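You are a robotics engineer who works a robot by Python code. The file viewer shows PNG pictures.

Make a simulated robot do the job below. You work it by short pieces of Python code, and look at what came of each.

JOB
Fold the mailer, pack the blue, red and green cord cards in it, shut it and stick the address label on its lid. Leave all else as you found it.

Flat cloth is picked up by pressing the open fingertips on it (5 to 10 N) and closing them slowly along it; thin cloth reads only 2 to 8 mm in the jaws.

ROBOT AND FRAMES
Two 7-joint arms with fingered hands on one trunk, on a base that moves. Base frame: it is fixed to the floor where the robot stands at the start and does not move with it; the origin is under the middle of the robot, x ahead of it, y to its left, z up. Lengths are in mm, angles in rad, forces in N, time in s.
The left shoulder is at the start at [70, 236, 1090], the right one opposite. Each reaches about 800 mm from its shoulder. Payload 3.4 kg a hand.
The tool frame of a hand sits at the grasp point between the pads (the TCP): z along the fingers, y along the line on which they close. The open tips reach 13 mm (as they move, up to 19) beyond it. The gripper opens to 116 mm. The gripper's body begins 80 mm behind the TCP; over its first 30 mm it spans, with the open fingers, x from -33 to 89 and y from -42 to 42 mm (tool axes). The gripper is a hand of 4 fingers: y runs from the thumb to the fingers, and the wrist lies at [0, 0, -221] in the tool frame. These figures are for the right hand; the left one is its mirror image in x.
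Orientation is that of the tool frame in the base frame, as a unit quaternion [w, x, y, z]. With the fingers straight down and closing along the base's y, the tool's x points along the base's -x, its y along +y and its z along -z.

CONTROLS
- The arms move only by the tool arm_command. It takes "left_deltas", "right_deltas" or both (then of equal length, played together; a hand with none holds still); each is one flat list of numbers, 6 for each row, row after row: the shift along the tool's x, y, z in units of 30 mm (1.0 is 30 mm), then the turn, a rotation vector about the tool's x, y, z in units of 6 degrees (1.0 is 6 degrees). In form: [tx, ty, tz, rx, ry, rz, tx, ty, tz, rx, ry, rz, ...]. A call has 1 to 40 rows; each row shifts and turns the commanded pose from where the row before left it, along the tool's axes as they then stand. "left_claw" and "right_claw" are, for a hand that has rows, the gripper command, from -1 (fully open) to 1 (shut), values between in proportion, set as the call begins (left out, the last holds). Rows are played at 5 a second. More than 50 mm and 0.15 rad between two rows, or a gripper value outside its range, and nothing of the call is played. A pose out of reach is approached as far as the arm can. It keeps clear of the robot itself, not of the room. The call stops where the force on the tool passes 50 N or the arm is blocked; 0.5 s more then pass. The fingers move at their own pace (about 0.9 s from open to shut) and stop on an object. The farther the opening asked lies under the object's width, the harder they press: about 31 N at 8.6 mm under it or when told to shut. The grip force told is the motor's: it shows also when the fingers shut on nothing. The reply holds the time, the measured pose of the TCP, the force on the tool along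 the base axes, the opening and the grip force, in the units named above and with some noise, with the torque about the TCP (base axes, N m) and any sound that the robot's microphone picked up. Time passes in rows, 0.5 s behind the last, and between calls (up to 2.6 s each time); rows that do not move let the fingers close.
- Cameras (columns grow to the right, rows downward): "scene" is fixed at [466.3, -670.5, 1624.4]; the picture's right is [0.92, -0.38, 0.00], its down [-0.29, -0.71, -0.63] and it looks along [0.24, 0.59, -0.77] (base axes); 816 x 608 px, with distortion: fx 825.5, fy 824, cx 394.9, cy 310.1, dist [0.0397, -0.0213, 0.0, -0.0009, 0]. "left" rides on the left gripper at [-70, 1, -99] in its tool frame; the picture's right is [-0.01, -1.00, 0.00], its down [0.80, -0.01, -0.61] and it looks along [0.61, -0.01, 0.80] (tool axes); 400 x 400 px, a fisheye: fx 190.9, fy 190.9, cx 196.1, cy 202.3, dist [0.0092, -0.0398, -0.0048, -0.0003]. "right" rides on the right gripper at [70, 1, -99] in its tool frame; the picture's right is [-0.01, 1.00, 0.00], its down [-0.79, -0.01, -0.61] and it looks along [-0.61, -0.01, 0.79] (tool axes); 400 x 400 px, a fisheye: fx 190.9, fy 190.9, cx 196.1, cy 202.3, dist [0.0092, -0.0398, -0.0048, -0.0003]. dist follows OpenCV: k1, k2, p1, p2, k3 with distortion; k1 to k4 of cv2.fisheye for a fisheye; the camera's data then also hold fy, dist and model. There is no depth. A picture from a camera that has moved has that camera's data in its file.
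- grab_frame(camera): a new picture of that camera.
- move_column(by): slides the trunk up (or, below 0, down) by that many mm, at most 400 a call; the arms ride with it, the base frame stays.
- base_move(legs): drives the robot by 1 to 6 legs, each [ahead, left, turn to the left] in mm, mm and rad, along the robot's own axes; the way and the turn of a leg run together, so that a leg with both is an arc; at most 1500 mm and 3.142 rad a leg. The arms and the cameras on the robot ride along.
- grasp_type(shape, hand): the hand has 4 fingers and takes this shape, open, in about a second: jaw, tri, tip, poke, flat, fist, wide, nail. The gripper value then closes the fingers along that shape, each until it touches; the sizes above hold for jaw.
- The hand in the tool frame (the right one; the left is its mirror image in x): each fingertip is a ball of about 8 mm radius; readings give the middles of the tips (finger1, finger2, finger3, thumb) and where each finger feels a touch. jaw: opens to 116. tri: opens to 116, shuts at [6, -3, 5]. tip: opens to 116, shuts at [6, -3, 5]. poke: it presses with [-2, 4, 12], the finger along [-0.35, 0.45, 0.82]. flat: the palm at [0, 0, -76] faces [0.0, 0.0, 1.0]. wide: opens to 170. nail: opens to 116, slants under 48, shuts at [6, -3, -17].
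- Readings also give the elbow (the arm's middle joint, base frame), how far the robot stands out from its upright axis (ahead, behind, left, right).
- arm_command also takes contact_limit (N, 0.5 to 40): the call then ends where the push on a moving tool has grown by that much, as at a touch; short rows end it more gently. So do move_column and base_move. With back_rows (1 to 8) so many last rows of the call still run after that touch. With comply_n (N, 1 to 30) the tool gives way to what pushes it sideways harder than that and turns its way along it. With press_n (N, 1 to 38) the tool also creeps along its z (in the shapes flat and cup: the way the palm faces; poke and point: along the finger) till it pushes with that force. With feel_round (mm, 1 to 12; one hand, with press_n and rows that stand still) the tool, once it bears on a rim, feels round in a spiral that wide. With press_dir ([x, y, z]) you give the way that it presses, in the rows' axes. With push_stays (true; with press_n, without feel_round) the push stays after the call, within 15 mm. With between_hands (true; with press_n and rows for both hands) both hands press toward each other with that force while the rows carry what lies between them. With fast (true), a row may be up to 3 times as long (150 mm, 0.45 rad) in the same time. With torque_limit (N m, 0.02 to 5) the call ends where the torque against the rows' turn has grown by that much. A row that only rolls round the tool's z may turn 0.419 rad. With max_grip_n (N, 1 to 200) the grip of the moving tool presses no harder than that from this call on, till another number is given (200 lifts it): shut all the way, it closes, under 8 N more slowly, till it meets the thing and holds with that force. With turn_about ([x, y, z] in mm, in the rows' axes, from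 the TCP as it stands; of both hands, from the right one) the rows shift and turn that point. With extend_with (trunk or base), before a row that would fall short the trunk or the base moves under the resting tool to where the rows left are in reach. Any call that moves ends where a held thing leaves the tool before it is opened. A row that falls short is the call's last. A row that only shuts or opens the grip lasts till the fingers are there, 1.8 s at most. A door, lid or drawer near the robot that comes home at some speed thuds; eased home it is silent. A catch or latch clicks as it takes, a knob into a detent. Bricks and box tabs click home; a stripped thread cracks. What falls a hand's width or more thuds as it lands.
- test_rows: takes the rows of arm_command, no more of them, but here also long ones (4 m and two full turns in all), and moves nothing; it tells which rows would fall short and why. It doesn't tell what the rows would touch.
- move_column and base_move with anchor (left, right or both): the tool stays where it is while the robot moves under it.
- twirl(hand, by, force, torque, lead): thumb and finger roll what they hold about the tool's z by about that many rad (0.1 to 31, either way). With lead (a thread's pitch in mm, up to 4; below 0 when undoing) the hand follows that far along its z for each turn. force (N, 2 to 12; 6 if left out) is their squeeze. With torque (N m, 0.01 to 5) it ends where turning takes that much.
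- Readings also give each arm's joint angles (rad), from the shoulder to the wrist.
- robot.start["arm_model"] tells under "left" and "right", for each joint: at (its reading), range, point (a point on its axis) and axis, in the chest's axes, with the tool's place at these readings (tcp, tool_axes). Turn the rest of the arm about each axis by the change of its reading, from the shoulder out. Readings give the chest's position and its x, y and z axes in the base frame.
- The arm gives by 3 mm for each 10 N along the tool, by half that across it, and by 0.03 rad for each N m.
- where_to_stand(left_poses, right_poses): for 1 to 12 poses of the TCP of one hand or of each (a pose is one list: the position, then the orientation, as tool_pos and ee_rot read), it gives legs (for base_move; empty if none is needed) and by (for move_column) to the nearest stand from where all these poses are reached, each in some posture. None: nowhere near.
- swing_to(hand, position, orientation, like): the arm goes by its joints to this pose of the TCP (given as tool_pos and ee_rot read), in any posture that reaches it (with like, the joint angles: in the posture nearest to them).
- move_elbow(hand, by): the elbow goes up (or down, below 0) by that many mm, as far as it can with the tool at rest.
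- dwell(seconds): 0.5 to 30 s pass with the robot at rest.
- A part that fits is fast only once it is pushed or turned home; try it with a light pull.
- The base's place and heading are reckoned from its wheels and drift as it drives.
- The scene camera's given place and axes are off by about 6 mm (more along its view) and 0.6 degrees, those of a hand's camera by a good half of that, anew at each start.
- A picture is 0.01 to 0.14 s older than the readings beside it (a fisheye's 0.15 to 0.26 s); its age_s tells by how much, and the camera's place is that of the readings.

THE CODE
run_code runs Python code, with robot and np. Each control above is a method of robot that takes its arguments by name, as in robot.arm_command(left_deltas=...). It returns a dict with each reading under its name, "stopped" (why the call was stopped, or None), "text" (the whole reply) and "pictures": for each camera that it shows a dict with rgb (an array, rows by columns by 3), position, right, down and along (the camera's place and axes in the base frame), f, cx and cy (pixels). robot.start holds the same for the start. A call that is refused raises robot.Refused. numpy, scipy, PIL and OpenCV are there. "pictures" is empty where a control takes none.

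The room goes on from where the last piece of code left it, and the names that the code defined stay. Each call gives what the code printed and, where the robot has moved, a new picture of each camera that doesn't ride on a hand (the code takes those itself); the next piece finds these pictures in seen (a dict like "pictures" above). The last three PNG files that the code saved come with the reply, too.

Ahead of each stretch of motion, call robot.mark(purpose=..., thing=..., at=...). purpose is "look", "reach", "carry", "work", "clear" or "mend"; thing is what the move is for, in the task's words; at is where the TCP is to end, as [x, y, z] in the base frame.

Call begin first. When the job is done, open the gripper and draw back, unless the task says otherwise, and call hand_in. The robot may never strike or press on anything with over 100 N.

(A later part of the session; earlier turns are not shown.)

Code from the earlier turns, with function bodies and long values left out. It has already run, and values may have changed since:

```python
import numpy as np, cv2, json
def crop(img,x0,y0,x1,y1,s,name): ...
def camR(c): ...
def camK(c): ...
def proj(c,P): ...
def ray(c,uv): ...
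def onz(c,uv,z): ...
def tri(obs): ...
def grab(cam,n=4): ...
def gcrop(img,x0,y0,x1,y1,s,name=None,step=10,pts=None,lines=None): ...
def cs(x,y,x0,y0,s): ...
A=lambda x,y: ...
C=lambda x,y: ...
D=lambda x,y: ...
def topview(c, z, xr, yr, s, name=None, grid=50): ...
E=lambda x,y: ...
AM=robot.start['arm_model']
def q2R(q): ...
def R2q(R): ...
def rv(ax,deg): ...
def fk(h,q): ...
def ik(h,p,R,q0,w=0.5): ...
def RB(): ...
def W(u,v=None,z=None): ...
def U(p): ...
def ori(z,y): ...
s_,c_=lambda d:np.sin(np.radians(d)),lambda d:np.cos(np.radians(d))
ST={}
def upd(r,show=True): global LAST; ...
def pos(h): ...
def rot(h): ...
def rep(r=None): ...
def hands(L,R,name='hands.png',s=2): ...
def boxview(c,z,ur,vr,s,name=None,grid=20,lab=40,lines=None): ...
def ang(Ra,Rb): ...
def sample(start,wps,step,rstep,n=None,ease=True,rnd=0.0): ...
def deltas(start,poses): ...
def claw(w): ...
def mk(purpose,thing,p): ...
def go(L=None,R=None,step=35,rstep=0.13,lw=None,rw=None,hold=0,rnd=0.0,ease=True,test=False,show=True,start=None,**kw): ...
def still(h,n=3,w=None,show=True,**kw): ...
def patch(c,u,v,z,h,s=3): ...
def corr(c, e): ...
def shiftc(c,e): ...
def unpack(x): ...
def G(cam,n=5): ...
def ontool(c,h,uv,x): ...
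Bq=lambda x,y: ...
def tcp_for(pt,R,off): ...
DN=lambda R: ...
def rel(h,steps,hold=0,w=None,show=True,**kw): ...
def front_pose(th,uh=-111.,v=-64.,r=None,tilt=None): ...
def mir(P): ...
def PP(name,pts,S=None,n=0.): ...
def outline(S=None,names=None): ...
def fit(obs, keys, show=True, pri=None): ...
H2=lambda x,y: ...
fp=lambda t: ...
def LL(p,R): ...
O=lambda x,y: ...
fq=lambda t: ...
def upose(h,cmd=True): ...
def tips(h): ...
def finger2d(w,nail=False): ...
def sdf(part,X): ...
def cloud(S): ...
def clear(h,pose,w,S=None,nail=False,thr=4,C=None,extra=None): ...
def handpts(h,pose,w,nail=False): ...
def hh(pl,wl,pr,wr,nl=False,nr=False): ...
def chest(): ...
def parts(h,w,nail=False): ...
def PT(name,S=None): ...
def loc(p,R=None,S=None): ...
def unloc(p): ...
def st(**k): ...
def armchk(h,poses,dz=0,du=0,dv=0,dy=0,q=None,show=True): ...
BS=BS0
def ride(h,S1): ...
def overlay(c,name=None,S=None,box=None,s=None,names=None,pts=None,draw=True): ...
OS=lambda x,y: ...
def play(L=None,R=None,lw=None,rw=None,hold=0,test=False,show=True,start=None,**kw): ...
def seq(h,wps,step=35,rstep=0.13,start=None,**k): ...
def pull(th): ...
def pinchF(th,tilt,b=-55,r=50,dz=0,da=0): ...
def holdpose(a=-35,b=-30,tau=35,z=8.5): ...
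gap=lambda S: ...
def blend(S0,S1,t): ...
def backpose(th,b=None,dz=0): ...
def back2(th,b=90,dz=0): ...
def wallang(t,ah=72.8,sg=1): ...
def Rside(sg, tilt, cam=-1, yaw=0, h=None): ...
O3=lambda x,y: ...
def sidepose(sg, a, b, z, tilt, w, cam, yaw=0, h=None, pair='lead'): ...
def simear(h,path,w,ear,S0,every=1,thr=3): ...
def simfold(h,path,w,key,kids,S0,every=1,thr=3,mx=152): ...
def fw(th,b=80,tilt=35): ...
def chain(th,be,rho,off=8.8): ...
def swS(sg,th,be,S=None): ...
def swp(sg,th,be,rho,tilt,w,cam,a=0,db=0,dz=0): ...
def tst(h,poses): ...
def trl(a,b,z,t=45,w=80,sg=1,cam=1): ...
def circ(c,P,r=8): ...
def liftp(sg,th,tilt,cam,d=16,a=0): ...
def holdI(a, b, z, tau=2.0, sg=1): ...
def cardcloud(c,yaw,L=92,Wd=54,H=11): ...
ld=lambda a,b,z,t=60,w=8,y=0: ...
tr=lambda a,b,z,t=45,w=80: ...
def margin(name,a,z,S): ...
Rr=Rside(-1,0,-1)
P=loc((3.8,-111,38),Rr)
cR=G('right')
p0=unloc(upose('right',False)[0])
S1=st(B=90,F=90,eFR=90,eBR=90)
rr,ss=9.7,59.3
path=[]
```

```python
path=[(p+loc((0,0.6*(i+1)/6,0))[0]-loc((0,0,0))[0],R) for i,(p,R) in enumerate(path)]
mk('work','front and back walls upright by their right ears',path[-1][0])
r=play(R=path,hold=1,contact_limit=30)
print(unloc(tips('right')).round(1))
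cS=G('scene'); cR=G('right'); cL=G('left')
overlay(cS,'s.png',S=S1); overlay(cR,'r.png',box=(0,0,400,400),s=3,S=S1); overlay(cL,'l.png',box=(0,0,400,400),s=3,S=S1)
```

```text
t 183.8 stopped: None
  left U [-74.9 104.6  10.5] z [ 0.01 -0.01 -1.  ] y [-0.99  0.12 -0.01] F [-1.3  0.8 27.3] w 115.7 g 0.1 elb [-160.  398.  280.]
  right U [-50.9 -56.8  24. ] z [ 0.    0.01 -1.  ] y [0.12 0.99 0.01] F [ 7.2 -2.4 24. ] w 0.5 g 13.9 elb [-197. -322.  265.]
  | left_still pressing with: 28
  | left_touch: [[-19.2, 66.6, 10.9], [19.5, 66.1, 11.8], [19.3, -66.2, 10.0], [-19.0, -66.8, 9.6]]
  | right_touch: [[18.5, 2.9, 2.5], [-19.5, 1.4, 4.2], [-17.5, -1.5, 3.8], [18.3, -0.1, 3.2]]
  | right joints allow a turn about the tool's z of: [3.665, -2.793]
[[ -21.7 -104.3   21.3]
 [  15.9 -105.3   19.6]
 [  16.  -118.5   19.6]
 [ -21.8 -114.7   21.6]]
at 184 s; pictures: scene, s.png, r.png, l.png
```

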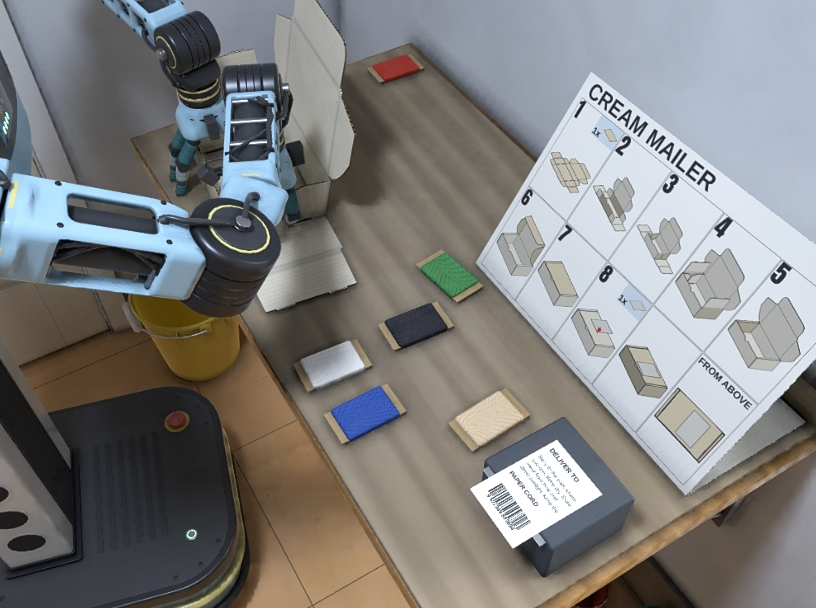

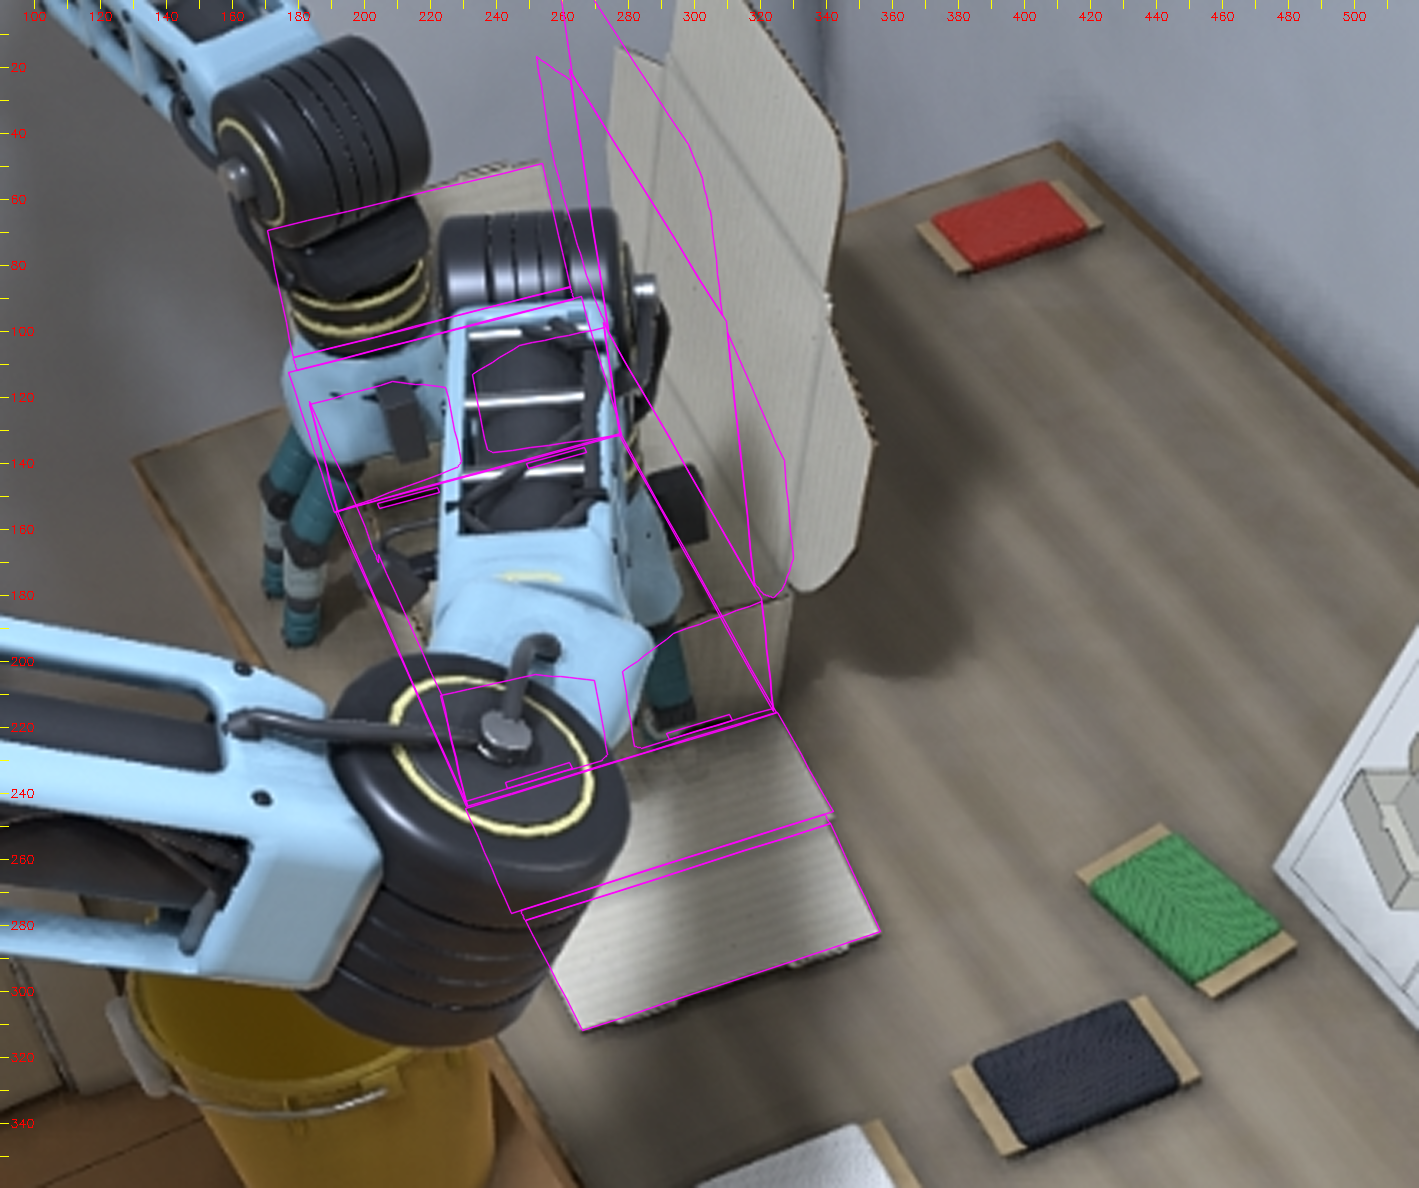

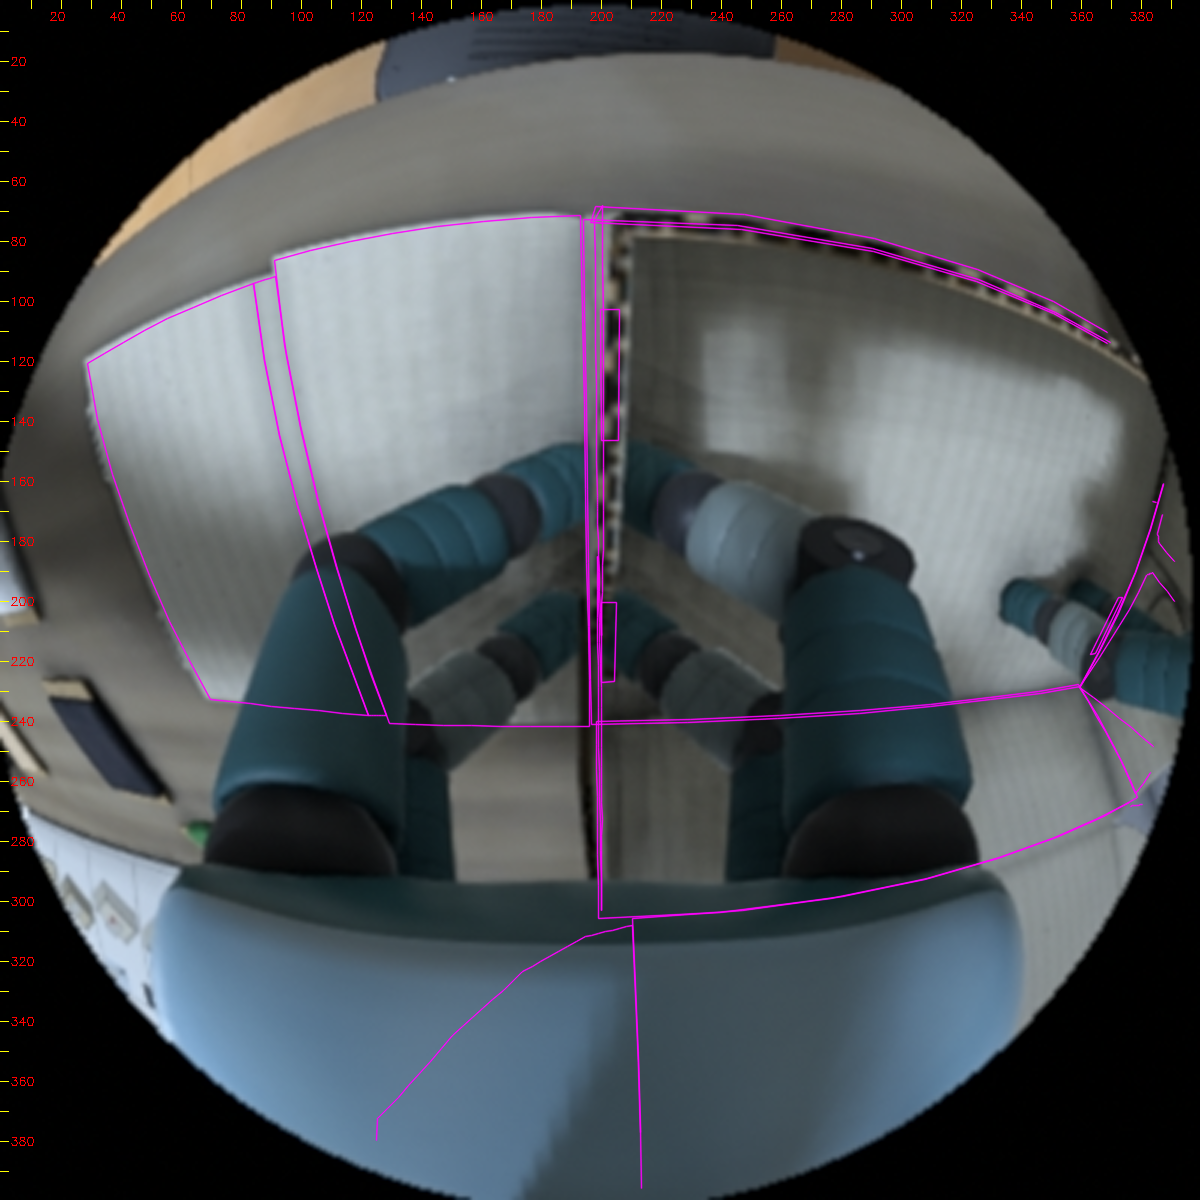

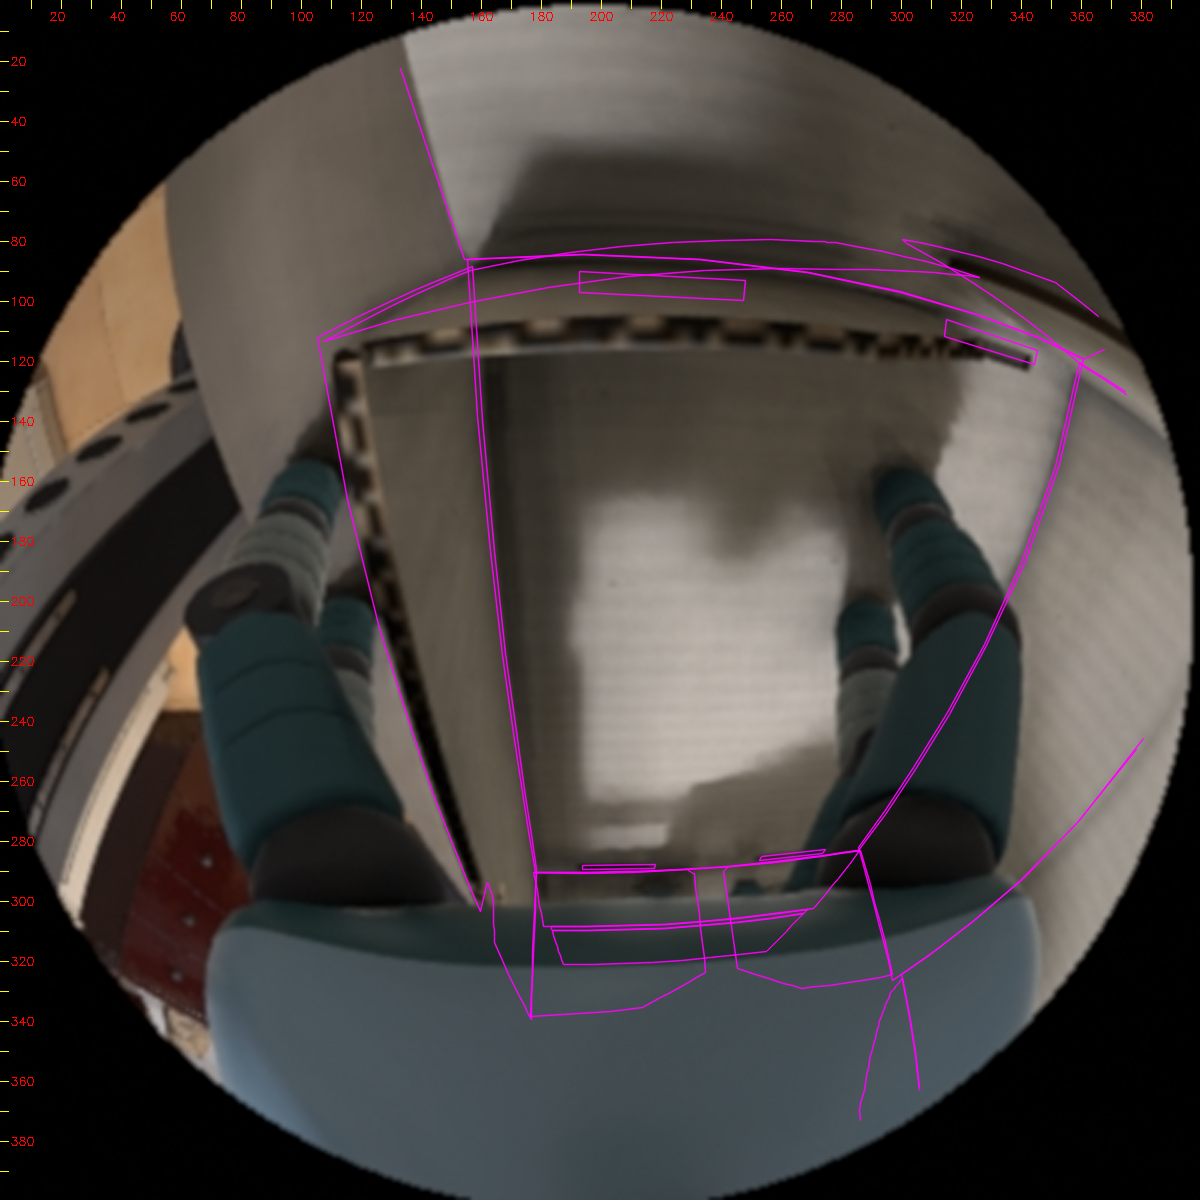

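```python
mk('work','front and back walls upright by their right ears',loc((-4,-110.5,14))[0])
r=rel('right',[(0,0,-3),(0,0,-3),(0,0,-2)],hold=3,press_n=28,push_stays=True)
print(unloc(tips('right')).round(1))
cS=G('scene'); cR=G('right'); cL=G('left')
overlay(cS,'s.png',S=S1); overlay(cR,'r.png',box=(0,0,400,400),s=3,S=S1); overlay(cL,'l.png',box=(0,0,400,400),s=3,S=S1)
```

```text
t 185.2 stopped: None
  left U [-75.2 104.5  10.3] z [ 0.01 -0.01 -1.  ] y [-0.99  0.11 -0.01] F [ 0.7  0.5 26.5] w 115.4 g 0.1 elb [-163.  397.  280.]
  right U [-53.5 -56.3  19.2] z [ 0.    0.01 -1.  ] y [0.12 0.99 0.01] F [ 4.3 -3.9 25.9] w 0.6 g 14.3 elb [-200. -323.  267.]
  | left_mean force: [0.17, 1.01, 26.86]
  | left_still pressing with: 28
  | left_touch: [[-19.1, 65.9, 10.8], [19.3, 65.7, 11.3], [19.0, -66.9, 9.9], [-18.7, -67.1, 10.3]]
  | right_mean force: [5.31, -2.29, 26.18]
  | right_still pressing with: 28
  | right_touch: [[19.0, 3.3, 3.9], [-19.0, 0.9, 4.4], [-17.4, -1.7, 4.1], [18.2, 0.1, 3.5]]
  | right joints allow a turn about the tool's z of: [3.665, -2.793]
[[ -24.4 -104.1   16.5]
 [  13.2 -105.    14.7]
 [  13.3 -118.2   14.8]
 [ -24.3 -116.    16.6]]
at 185 s; pictures: scene, s.png, r.png, l.png
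```

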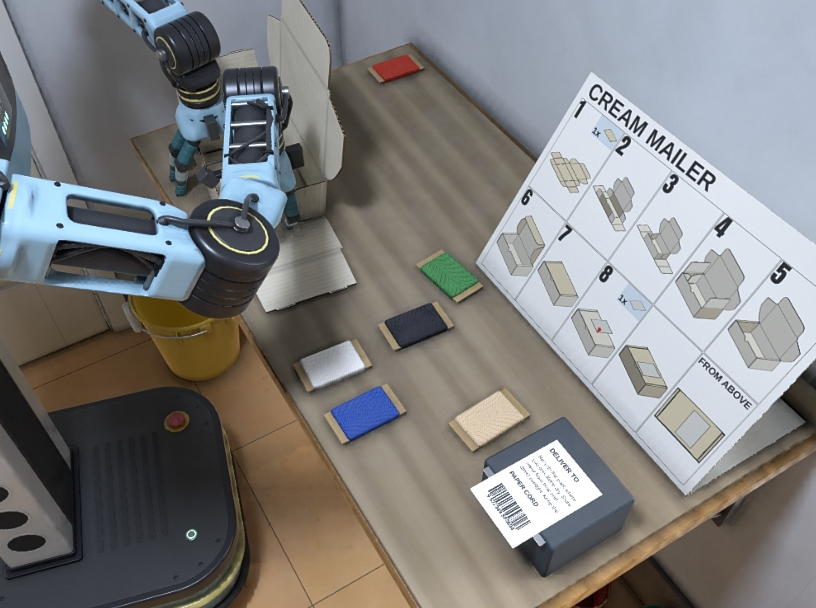

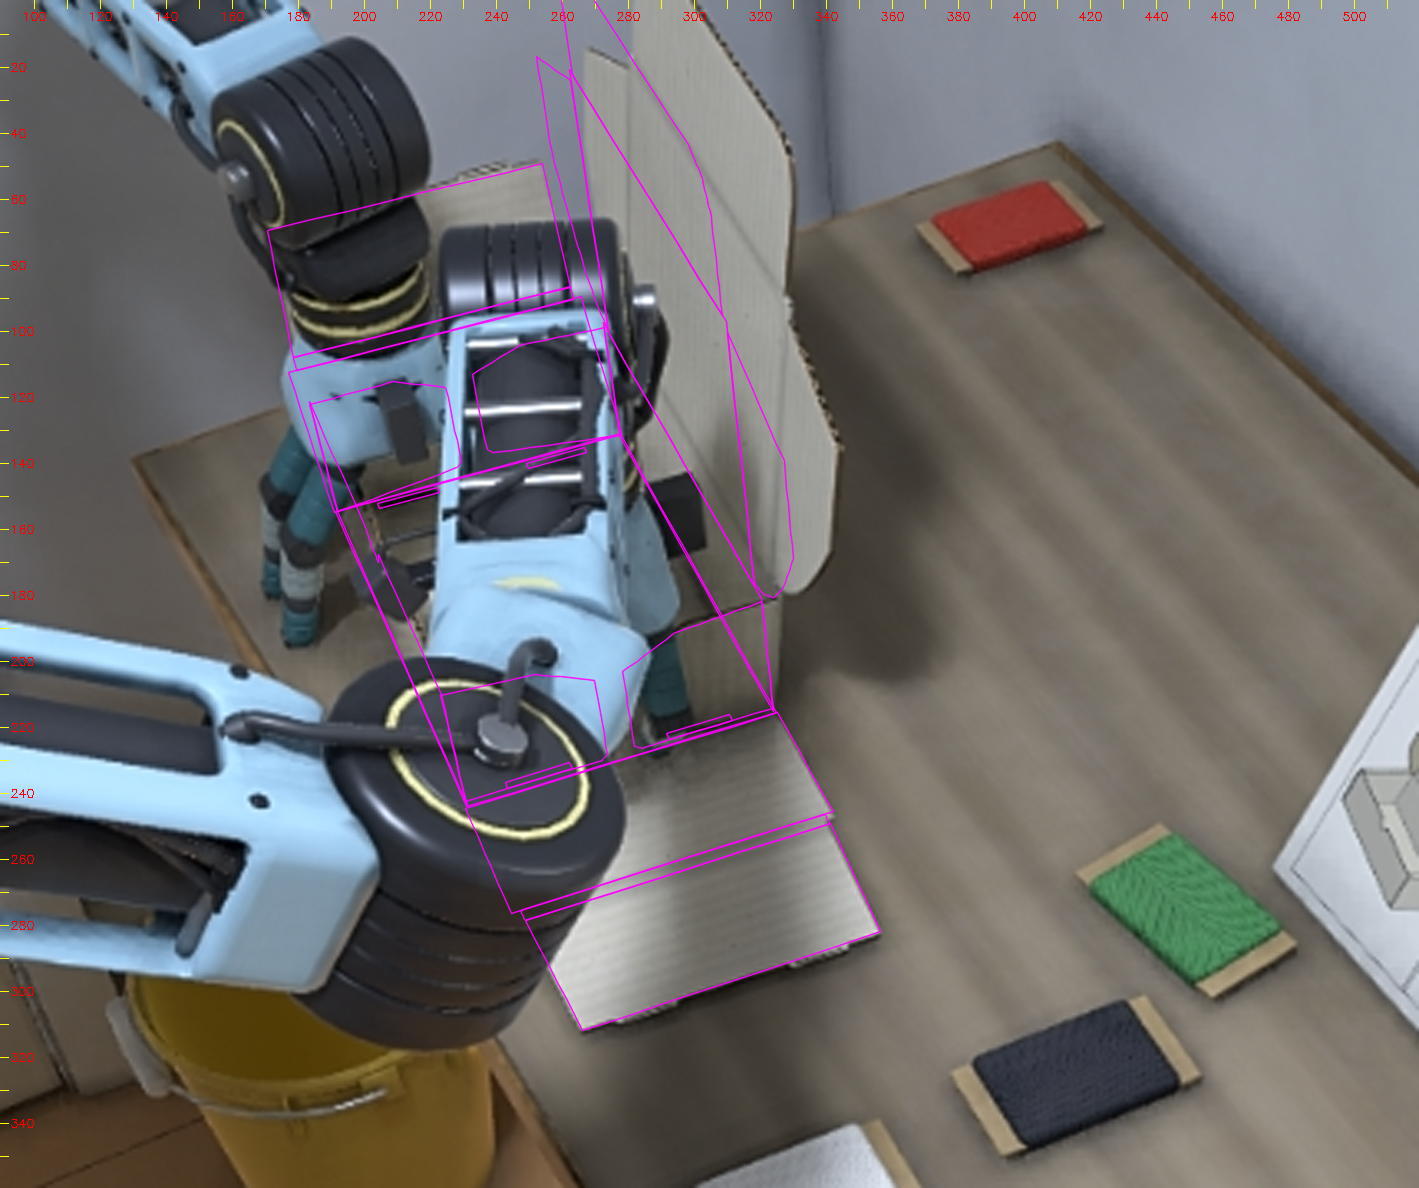

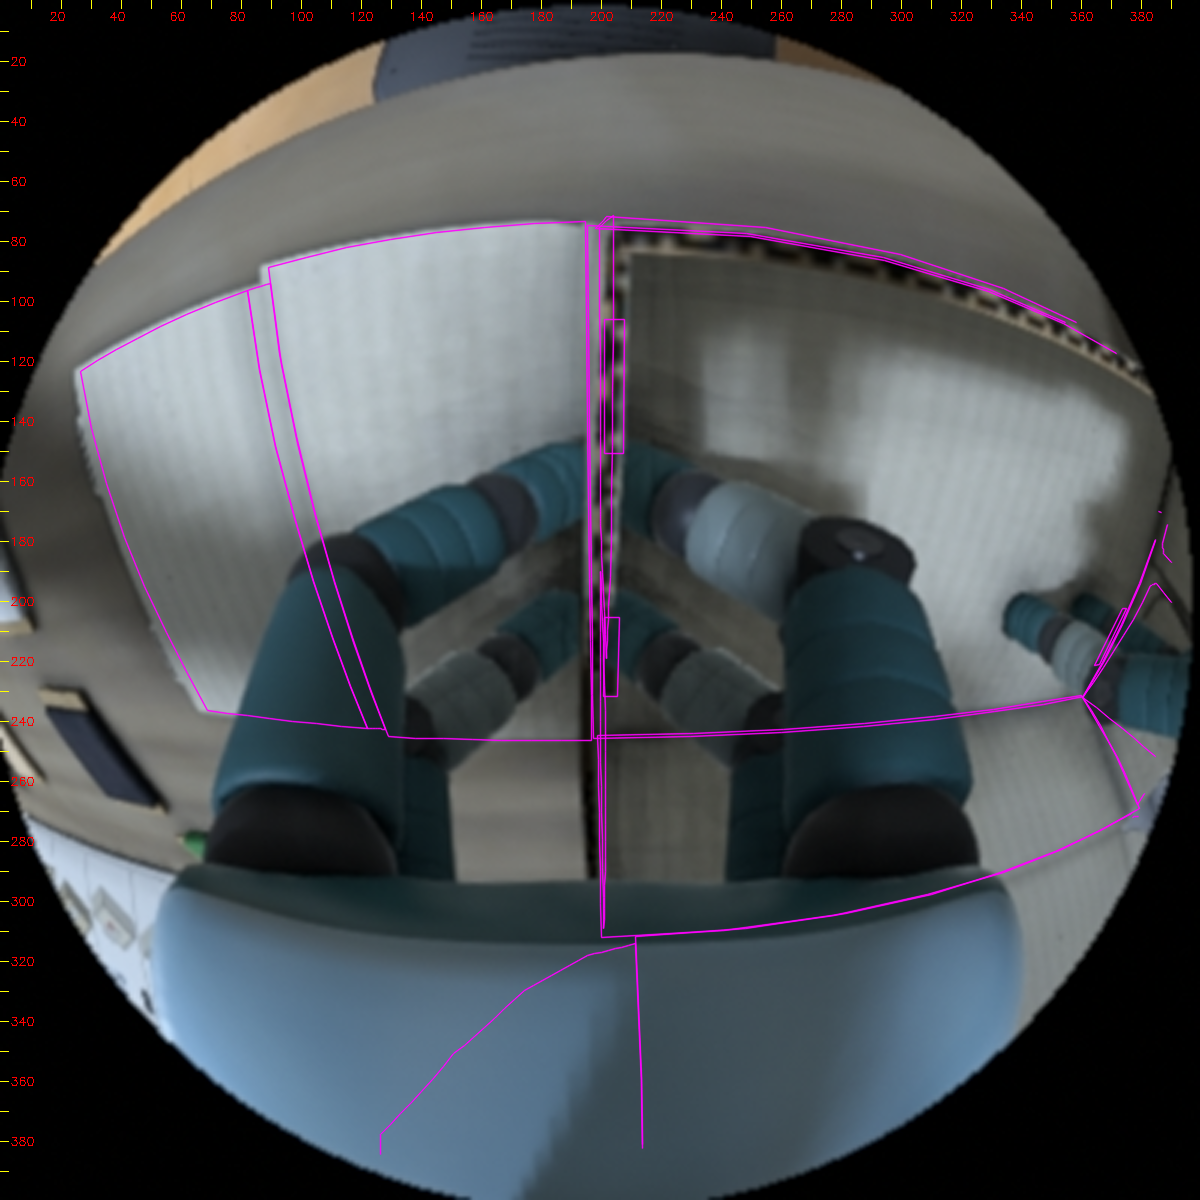

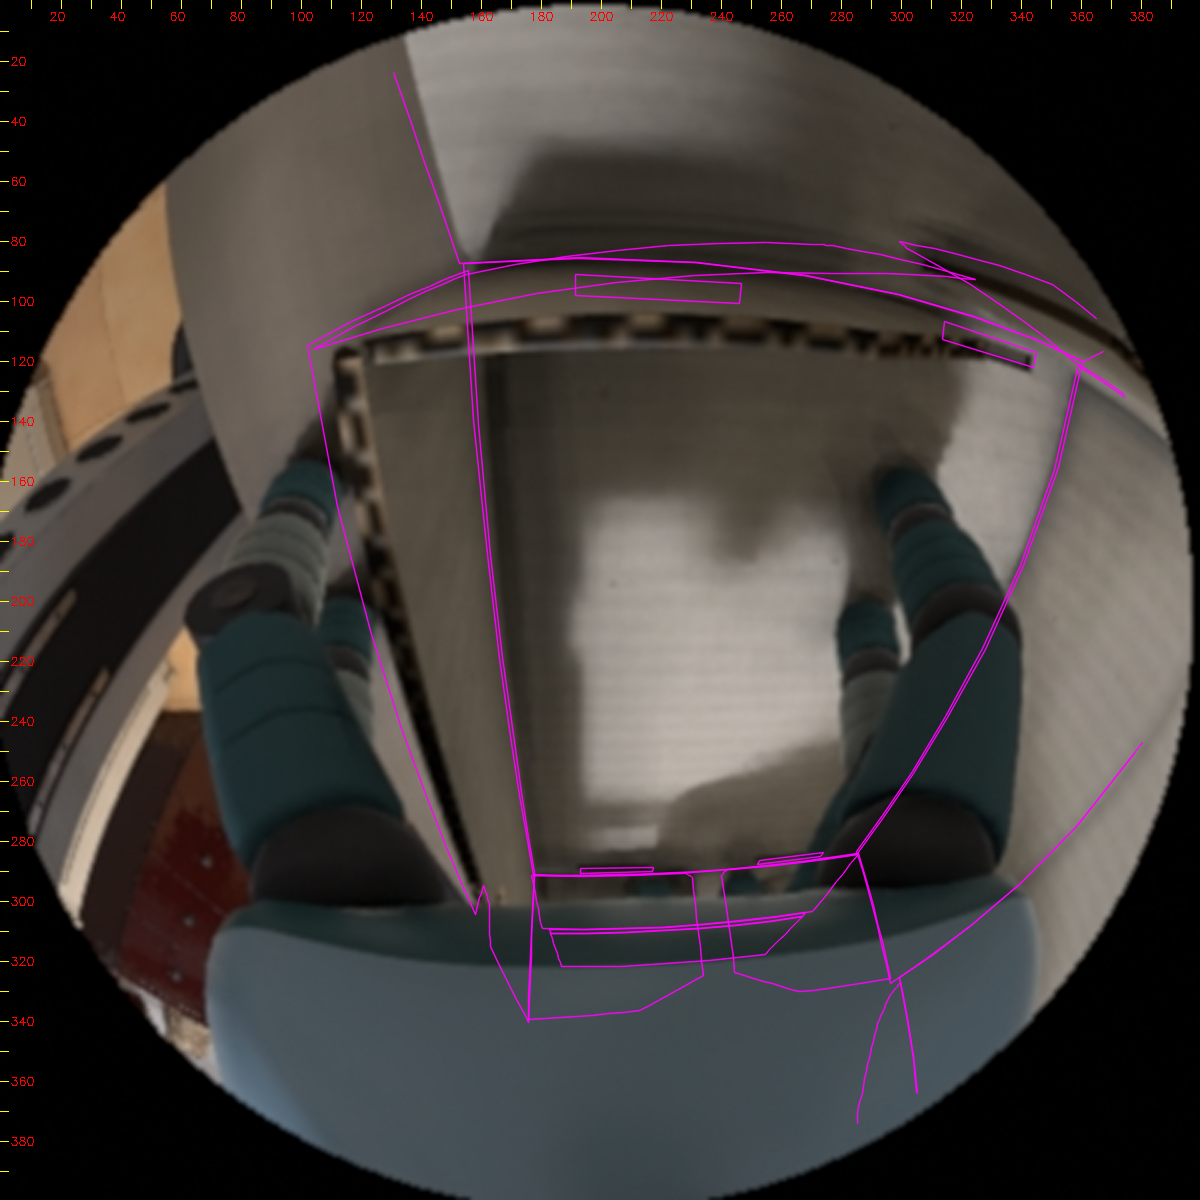

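```python
cS=G('scene'); cL=G('left'); cR=G('right')
BS.update(B=84,F=91,eFR=89,eBR=88)
overlay(cS,'s.png',box=(150,0,360,240),s=5.5); overlay(cL,'l.png',box=(0,0,400,400),s=3); overlay(cL,'l2.png',box=(80,20,400,200),s=4.5,draw=False)
print(ST['left_joint angles']); print(np.round(AM['left']['range'],2))
```

```text
[0.588, 1.066, -1.159, 2.238, -2.218, 1.463, 1.248]
[[-1.15  2.97]
 [-0.4   2.57]
 [-2.57  2.57]
 [ 0.03  2.51]
 [-2.86  2.86]
 [-2.01  2.01]
 [-3.    3.  ]]
at 185 s; pictures: s.png, l.png, l2.png
```

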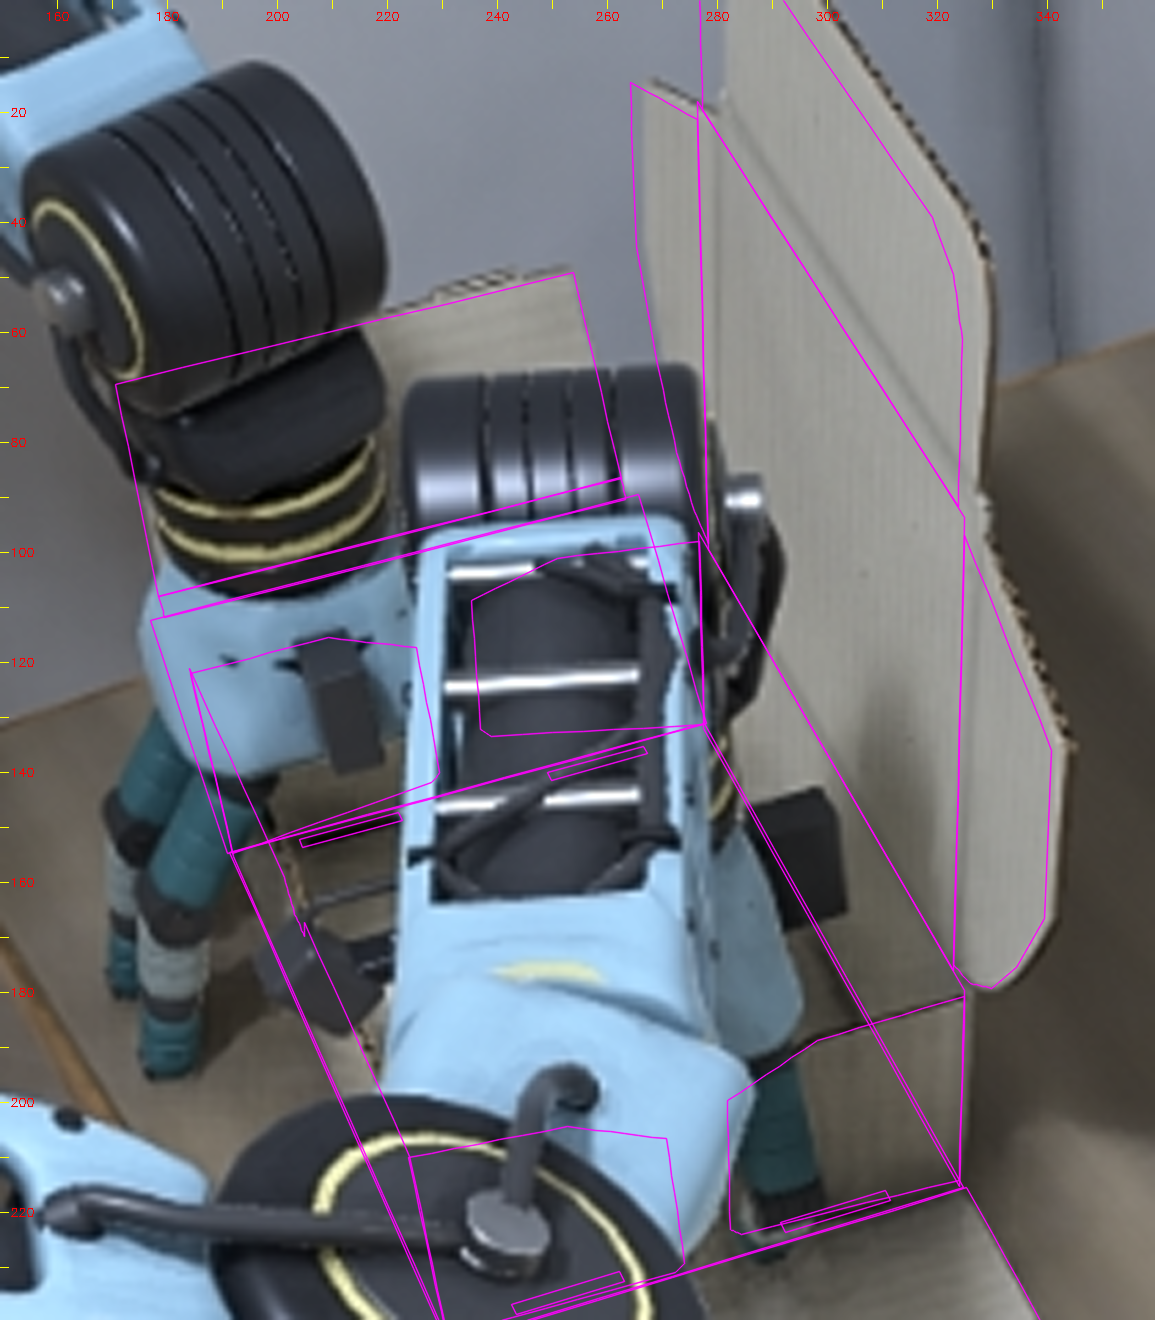

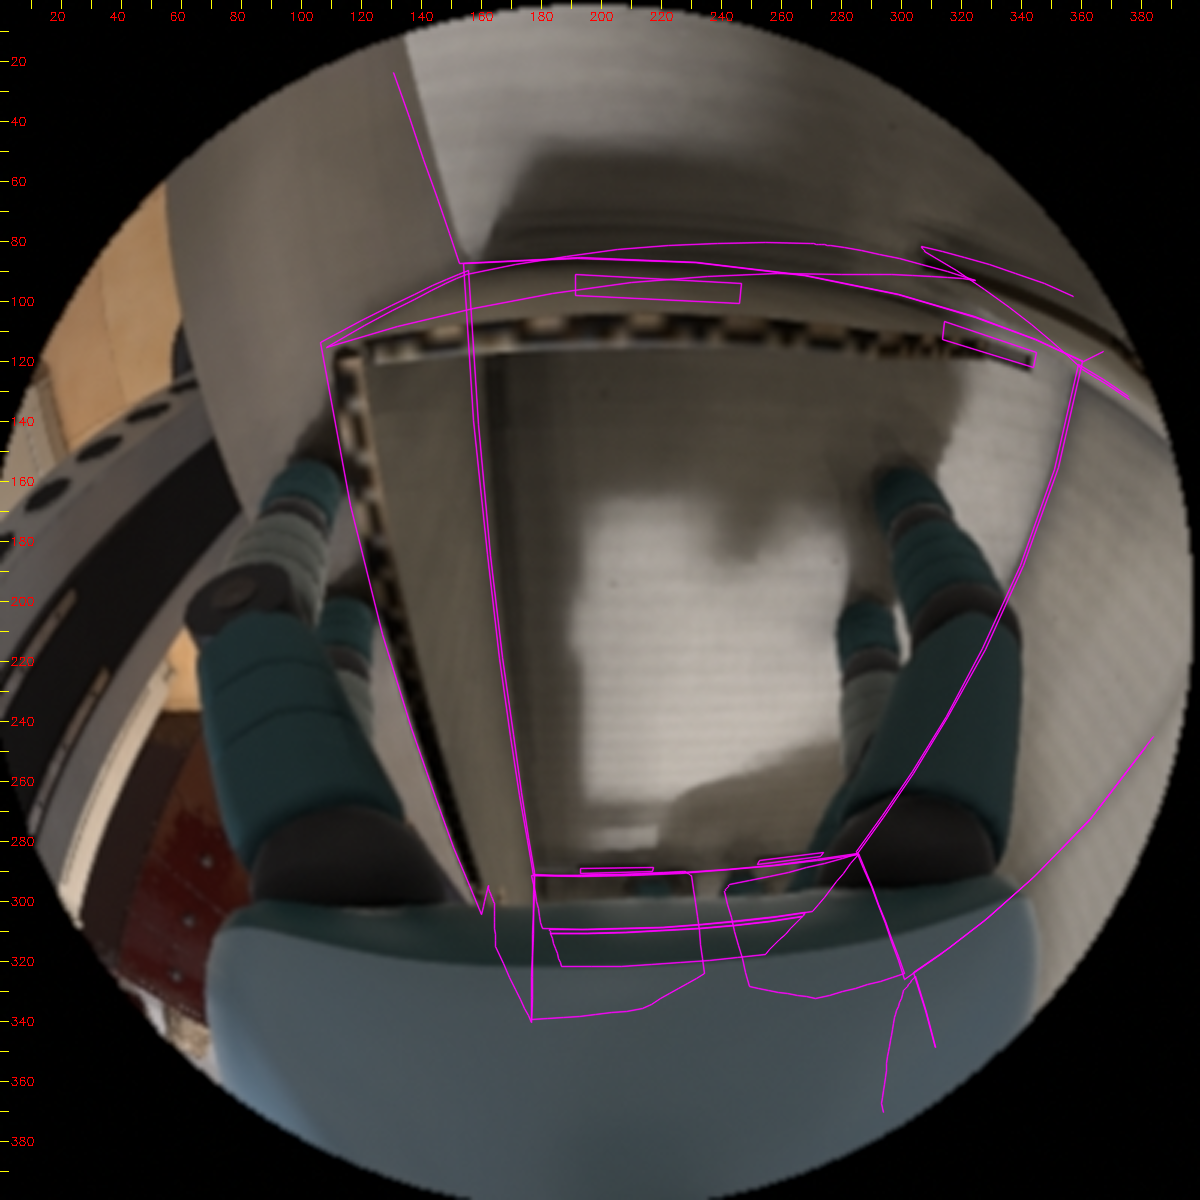

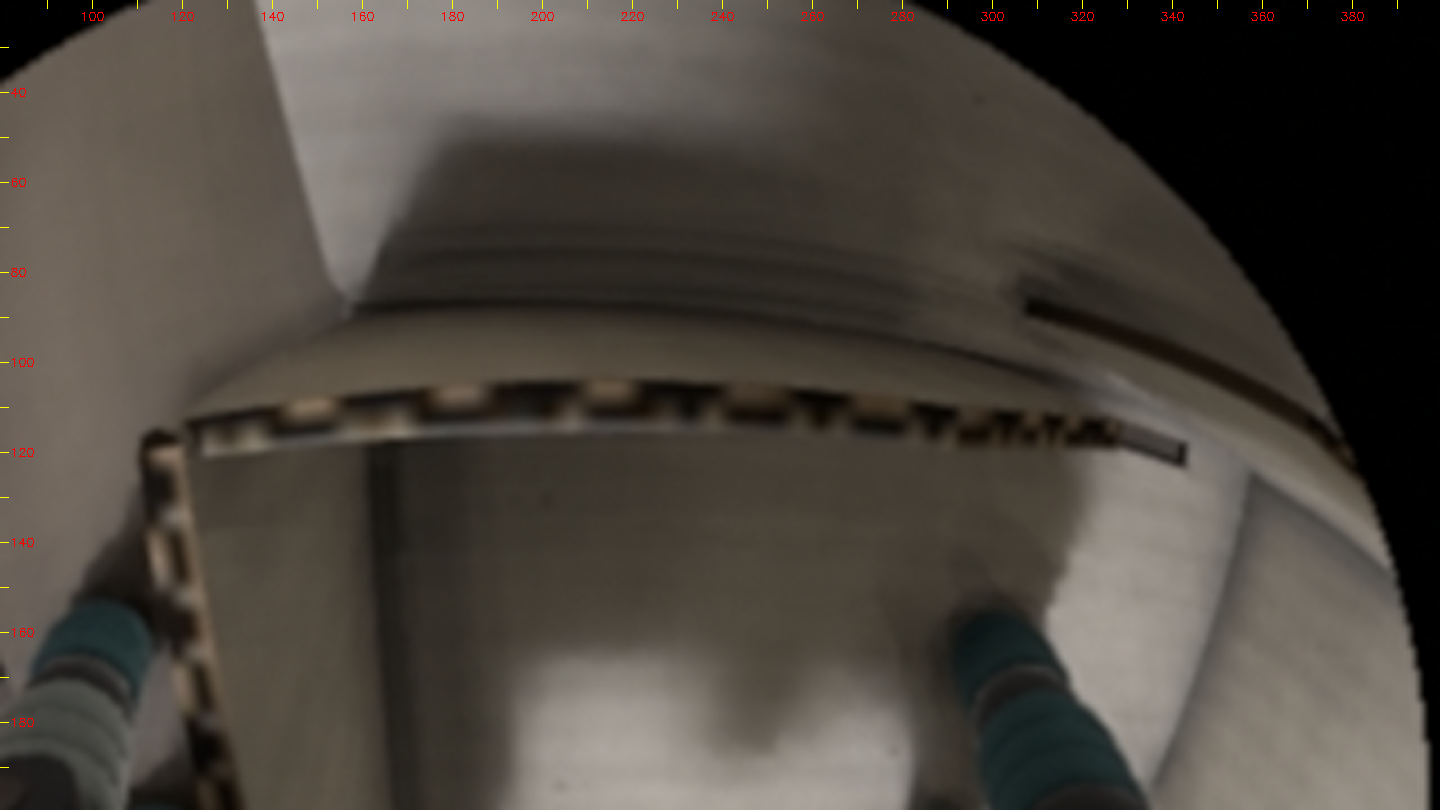

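```python
S5=lambda x,y:cs(x,y,150,0,5.5)
obs=[(cL,(328,115),'eFL',(-122,175)),(cL,(308,87.5),'eBL',(122,175)),(cL,(116,117),'F',(-139.7,108.5)),
 (cS,S5(650,78),'wL',(253,159.5)),(cS,S5(1072,743),'wR',(253,-159.5)),(cS,S5(978,995),'B',(141,-108.5))]
fit(obs,['F','B','eFL','eBL','lid'])
print(BS)
SL=st(eFL=90,eBL=90)
for cam in(1,-1):
  for a in (0,-10):
    print('cam',cam,'a',a)
    for be,rho,tilt,w in((30,53,32,58),(70,53,25,58),(105,53,18,58),(130,50,12,47),(155,44,6,31),(180,36,0,8)):
        P=swp(1,89,be,rho,tilt,w,cam,a=a); S=swS(1,89,be,SL)
        print(be,unloc(P[0]).round(),clear('left',P,w,S,thr=5)[:7],hh(P,w,upose('right',False),0))
```

```text
{'F': 92.8, 'B': 92.3, 'eFL': 89.1, 'eBL': 82.3, 'lid': -16.3} [ 2.2 15.   1.1  1.9  2.  12.8]
{'u': -34.543050586979135, 'v': 53.24852937310104, 'yaw': -6.681916131325308, 'z': 0.0, 'F': 92.80415874233927, 'B': 92.28738708832698, 'eFL': 89.13234162482028, 'eFR': 89, 'eBL': 82.26549015334457, 'eBR': 88, 'lid': -16.297355098866905, 'wL': 0.0, 'wR': 0, 'T': 0.0, 'oL': 51.78773384703649, 'sL': 21.89596567021321, 'iL': 14, 'oR': 0.0, 'sR': 0.0, 'iR': 0.0, 'pit': 0}
cam 1 a 0
30 [  0. 126. 110.] [(-0.0, 'iL', 'thd'), (0.1, 'iL', 'f3d')] (154.7, 'body')
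70 [-0. 97. 90.] [(-0.0, 'iL', 'thd'), (0.1, 'iL', 'f3d')] (124.2, 'body')
105 [-0. 90. 62.] [(-0.0, 'iL', 'thd'), (0.1, 'iL', 'f3d'), (1.1, 'wL', 'cam'), (3.4, 'oL', 'f1d'), (3.4, 'oL', 'f2d')] (110.7, 'f2p')
130 [-0. 93. 45.] [(-2.3, 'wL', 'cam'), (0.1, 'iL', 'thd'), (0.2, 'iL', 'f3d'), (3.2, 'oL', 'f1d'), (3.3, 'oL', 'f2d'), (4.4, 'lid', 'cam')] (111.9, 'f2p')
155 [ -0. 102.  37.] [(-3.8, 'wL', 'cam'), (-0.1, 'iL', 'thd'), (0.0, 'iL', 'f3d'), (1.8, 'lid', 'cam')] (116.3, 'f1p')
180 [ -0. 108.  38.] [(-3.6, 'wL', 'cam'), (-1.3, 'lid', 'cam'), (-0.1, 'iL', 'thd'), (-0.1, 'oL', 'f1d'), (0.0, 'iL', 'f3d'), (-0.0, 'oL', 'f2d'), (2.4, 'eBL', 'f1d')] (116.9, 'wrist')
cam 1 a -10
30 [-10. 126. 110.] [(-0.0, 'iL', 'f3d'), (0.1, 'iL', 'thd')] (154.7, 'body')
70 [-10.  97.  90.] [(-0.0, 'iL', 'f3d'), (0.1, 'iL', 'thd')] (124.2, 'body')
105 [-10.  90.  62.] [(-0.0, 'iL', 'f3d'), (0.1, 'iL', 'thd'), (3.4, 'oL', 'f1d'), (3.4, 'oL', 'f2d')] (110.6, 'f2p')
130 [-10.  93.  45.] [(0.1, 'iL', 'f3d'), (0.2, 'iL', 'thd'), (3.2, 'oL', 'f2d'), (3.3, 'oL', 'f1d')] (111.9, 'f1p')
155 [-10. 102.  37.] [(-0.1, 'iL', 'f3d'), (0.0, 'iL', 'thd')] (116.2, 'f1p')
180 [-10. 108.  38.] [(-0.1, 'iL', 'f3d'), (-0.1, 'oL', 'f2d'), (0.0, 'iL', 'thd'), (-0.0, 'oL', 'f1d'), (2.5, 'eFL', 'f2d'), (2.6, 'eBL', 'f1d'), (4.0, 'eFL', 'f3d')] (116.8, 'wrist')
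cam -1 a 0
30 [  0. 126. 110.] [(-0.0, 'iL', 'f2d'), (0.1, 'iL', 'f1d')] (154.7, 'body')
70 [-0. 97. 90.] [(-0.0, 'iL', 'f2d'), (0.1, 'iL', 'f1d')] (124.2, 'body')
105 [-0. 90. 62.] [(-0.0, 'iL', 'f2d'), (0.1, 'iL', 'f1d'), (3.4, 'oL', 'f3d'), (3.4, 'oL', 'thd')] (110.7, 'f2p')
130 [-0. 93. 45.] [(0.1, 'iL', 'f2d'), (0.2, 'iL', 'f1d'), (3.2, 'oL', 'f3d'), (3.3, 'oL', 'thd')] (111.9, 'f2p')
155 [ -0. 102.  37.] [(-0.1, 'iL', 'f2d'), (0.0, 'iL', 'f1d')] (116.3, 'f1p')
180 [ -0. 108.  38.] [(-0.1, 'iL', 'f2d'), (-0.1, 'oL', 'f3d'), (0.0, 'iL', 'f1d'), (-0.0, 'oL', 'thd'), (2.4, 'eBL', 'f3d'), (2.5, 'eFL', 'thd'), (3.9, 'eBL', 'f2d')] (116.9, 'wrist')
cam -1 a -10
30 [-10. 126. 110.] [(-0.0, 'iL', 'f1d'), (0.1, 'iL', 'f2d')] (154.7, 'body')
70 [-10.  97.  90.] [(-0.0, 'iL', 'f1d'), (0.1, 'iL', 'f2d')] (124.2, 'body')
105 [-10.  90.  62.] [(-0.0, 'iL', 'f1d'), (0.1, 'iL', 'f2d'), (3.4, 'oL', 'f3d'), (3.4, 'oL', 'thd')] (110.6, 'f2p')
130 [-10.  93.  45.] [(0.1, 'iL', 'f1d'), (0.2, 'iL', 'f2d'), (3.2, 'oL', 'thd'), (3.3, 'oL', 'f3d')] (111.9, 'f1p')
155 [-10. 102.  37.] [(-0.1, 'iL', 'f1d'), (0.0, 'iL', 'f2d')] (116.2, 'f1p')
180 [-10. 108.  38.] [(-0.1, 'iL', 'f1d'), (-0.1, 'oL', 'thd'), (0.0, 'iL', 'f2d'), (-0.0, 'oL', 'f3d'), (2.5, 'eFL', 'thd'), (2.6, 'eBL', 'f3d'), (4.0, 'eFL', 'f1d')] (116.8, 'wrist')
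at 185 s; pictures: none, as the robot has not moved
```

```python
BS.update(lid=0,B=83,F=91)
obs=[(cL,(328,115),'eFL',(-122,175)),(cL,(308,87.5),'eBL',(76,174.5)),(cL,(116,117),'F',(-139.7,108.5)),
 (cS,S5(650,78),'wL',(253,159.5)),(cS,S5(1072,743),'wR',(253,-159.5)),(cS,S5(975,995),'B',(141,-108.5))]
fit(obs,['F','B','eFL','eBL'])
SL=st(eFL=90,eBL=90)
def rollpath(sg,cam,a=0,th=89):
    K=[(45,36,53,36,58,0),(th,30,53,32,58,0),(th,70,53,25,58,0),(th,105,53,18,58,0),(th,130,50,12,47,0),(th,155,44,6,31,0),(th,180,36,0,8,0)]
    return [swp(sg,t,be,rho,tilt,w,cam,a=a) for t,be,rho,tilt,w,_ in K]
for cam in (1,-1):
    print('cam',cam)
    y0=rv((0,0,1),90)@Rside(1,0,1)
    wps=[loc((-46.5,48,95),y0),loc((-40,90,170),rv((0,0,1),90-45*cam)@Rside(1,10*0,1)),loc((-15,170,165),Rside(1,20,cam))]+rollpath(1,cam,a=-6)
    pth=seq('left',wps)
    print(len(pth),tst('left',pth[:40]))
    armchk('left',wps)
```

```text
{'F': 92.8, 'B': 82.2, 'eFL': 89.1, 'eBL': 81.1} [2.2 0.4 1.1 0.4 0.7 1.9]
cam 1
26 every row is in reach
  e 0.0 [ 0.72  1.11 -1.03  2.37 -1.99  1.65  1.28] elb [-152.  401.  305.] wr [-75. 106. 316.]
  e 0.0 [ 0.85  1.3  -0.87  2.43 -1.69  1.7   0.4 ] elb [-170.  431.  356.] wr [-64. 147. 391.]
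  e 0.0 [ 0.96  1.79 -1.13  2.21 -1.25  1.19 -1.07] elb [-266.  471.  433.] wr [-21. 299. 373.]
  e 0.0 [ 0.88  1.73 -1.4   1.86 -0.88  1.   -1.68] elb [-254.  470.  418.] wr [ -1. 393. 267.]
  e 0.0 [ 0.92  1.66 -1.31  2.12 -1.17  0.94 -1.22] elb [-239.  466.  408.] wr [-12. 296. 298.]
  e 0.0 [ 0.92  1.54 -1.31  2.18 -1.46  0.97 -0.92] elb [-213.  457.  387.] wr [-18. 244. 291.]
  e 0.0 [ 0.92  1.43 -1.35  2.17 -1.68  1.04 -0.74] elb [-192.  445.  368.] wr [-22. 211. 272.]
  e 0.0 [ 0.92  1.36 -1.37  2.16 -1.81  1.12 -0.64] elb [-180.  437.  356.] wr [-24. 192. 262.]
  e 0.0 [ 0.92  1.31 -1.39  2.16 -1.9   1.21 -0.57] elb [-171.  430.  349.] wr [-26. 178. 257.]
  e 0.0 [ 0.95  1.26 -1.4   2.16 -1.97  1.33 -0.5 ] elb [-161.  422.  343.] wr [-28. 161. 259.]
cam -1
26 every row is in reach
  e 0.0 [ 0.72  1.11 -1.03  2.37 -1.99  1.65  1.28] elb [-152.  401.  305.] wr [-75. 106. 316.]
  e 0.0 [ 0.82  1.3  -0.84  2.43 -1.7   1.71  1.97] elb [-170.  431.  353.] wr [-64. 147. 391.]
  e 0.0 [ 0.88  1.8  -1.06  2.21 -1.24  1.17  2.07] elb [-265.  470.  438.] wr [-21. 299. 373.]
  e 0.0 [ 0.81  1.74 -1.33  1.86 -0.87  0.99  1.45] elb [-253.  469.  420.] wr [ -1. 394. 267.]
  e 0.0 [ 0.85  1.67 -1.24  2.12 -1.16  0.94  1.92] elb [-239.  466.  410.] wr [-12. 296. 298.]
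  e 0.0 [ 0.86  1.54 -1.24  2.18 -1.46  0.98  2.22] elb [-214.  457.  387.] wr [-18. 244. 291.]
  e 0.0 [ 0.85  1.42 -1.28  2.17 -1.68  1.05  2.4 ] elb [-193.  446.  366.] wr [-22. 211. 272.]
  e 0.0 [ 0.85  1.36 -1.3   2.16 -1.81  1.13  2.5 ] elb [-181.  437.  353.] wr [-24. 192. 262.]
  e 0.0 [ 0.86  1.31 -1.32  2.16 -1.91  1.22  2.57] elb [-173.  430.  345.] wr [-26. 178. 257.]
  e 0.0 [ 0.89  1.26 -1.34  2.16 -1.98  1.34  2.64] elb [-163.  422.  339.] wr [-28. 161. 259.]
at 185 s; pictures: scene
```

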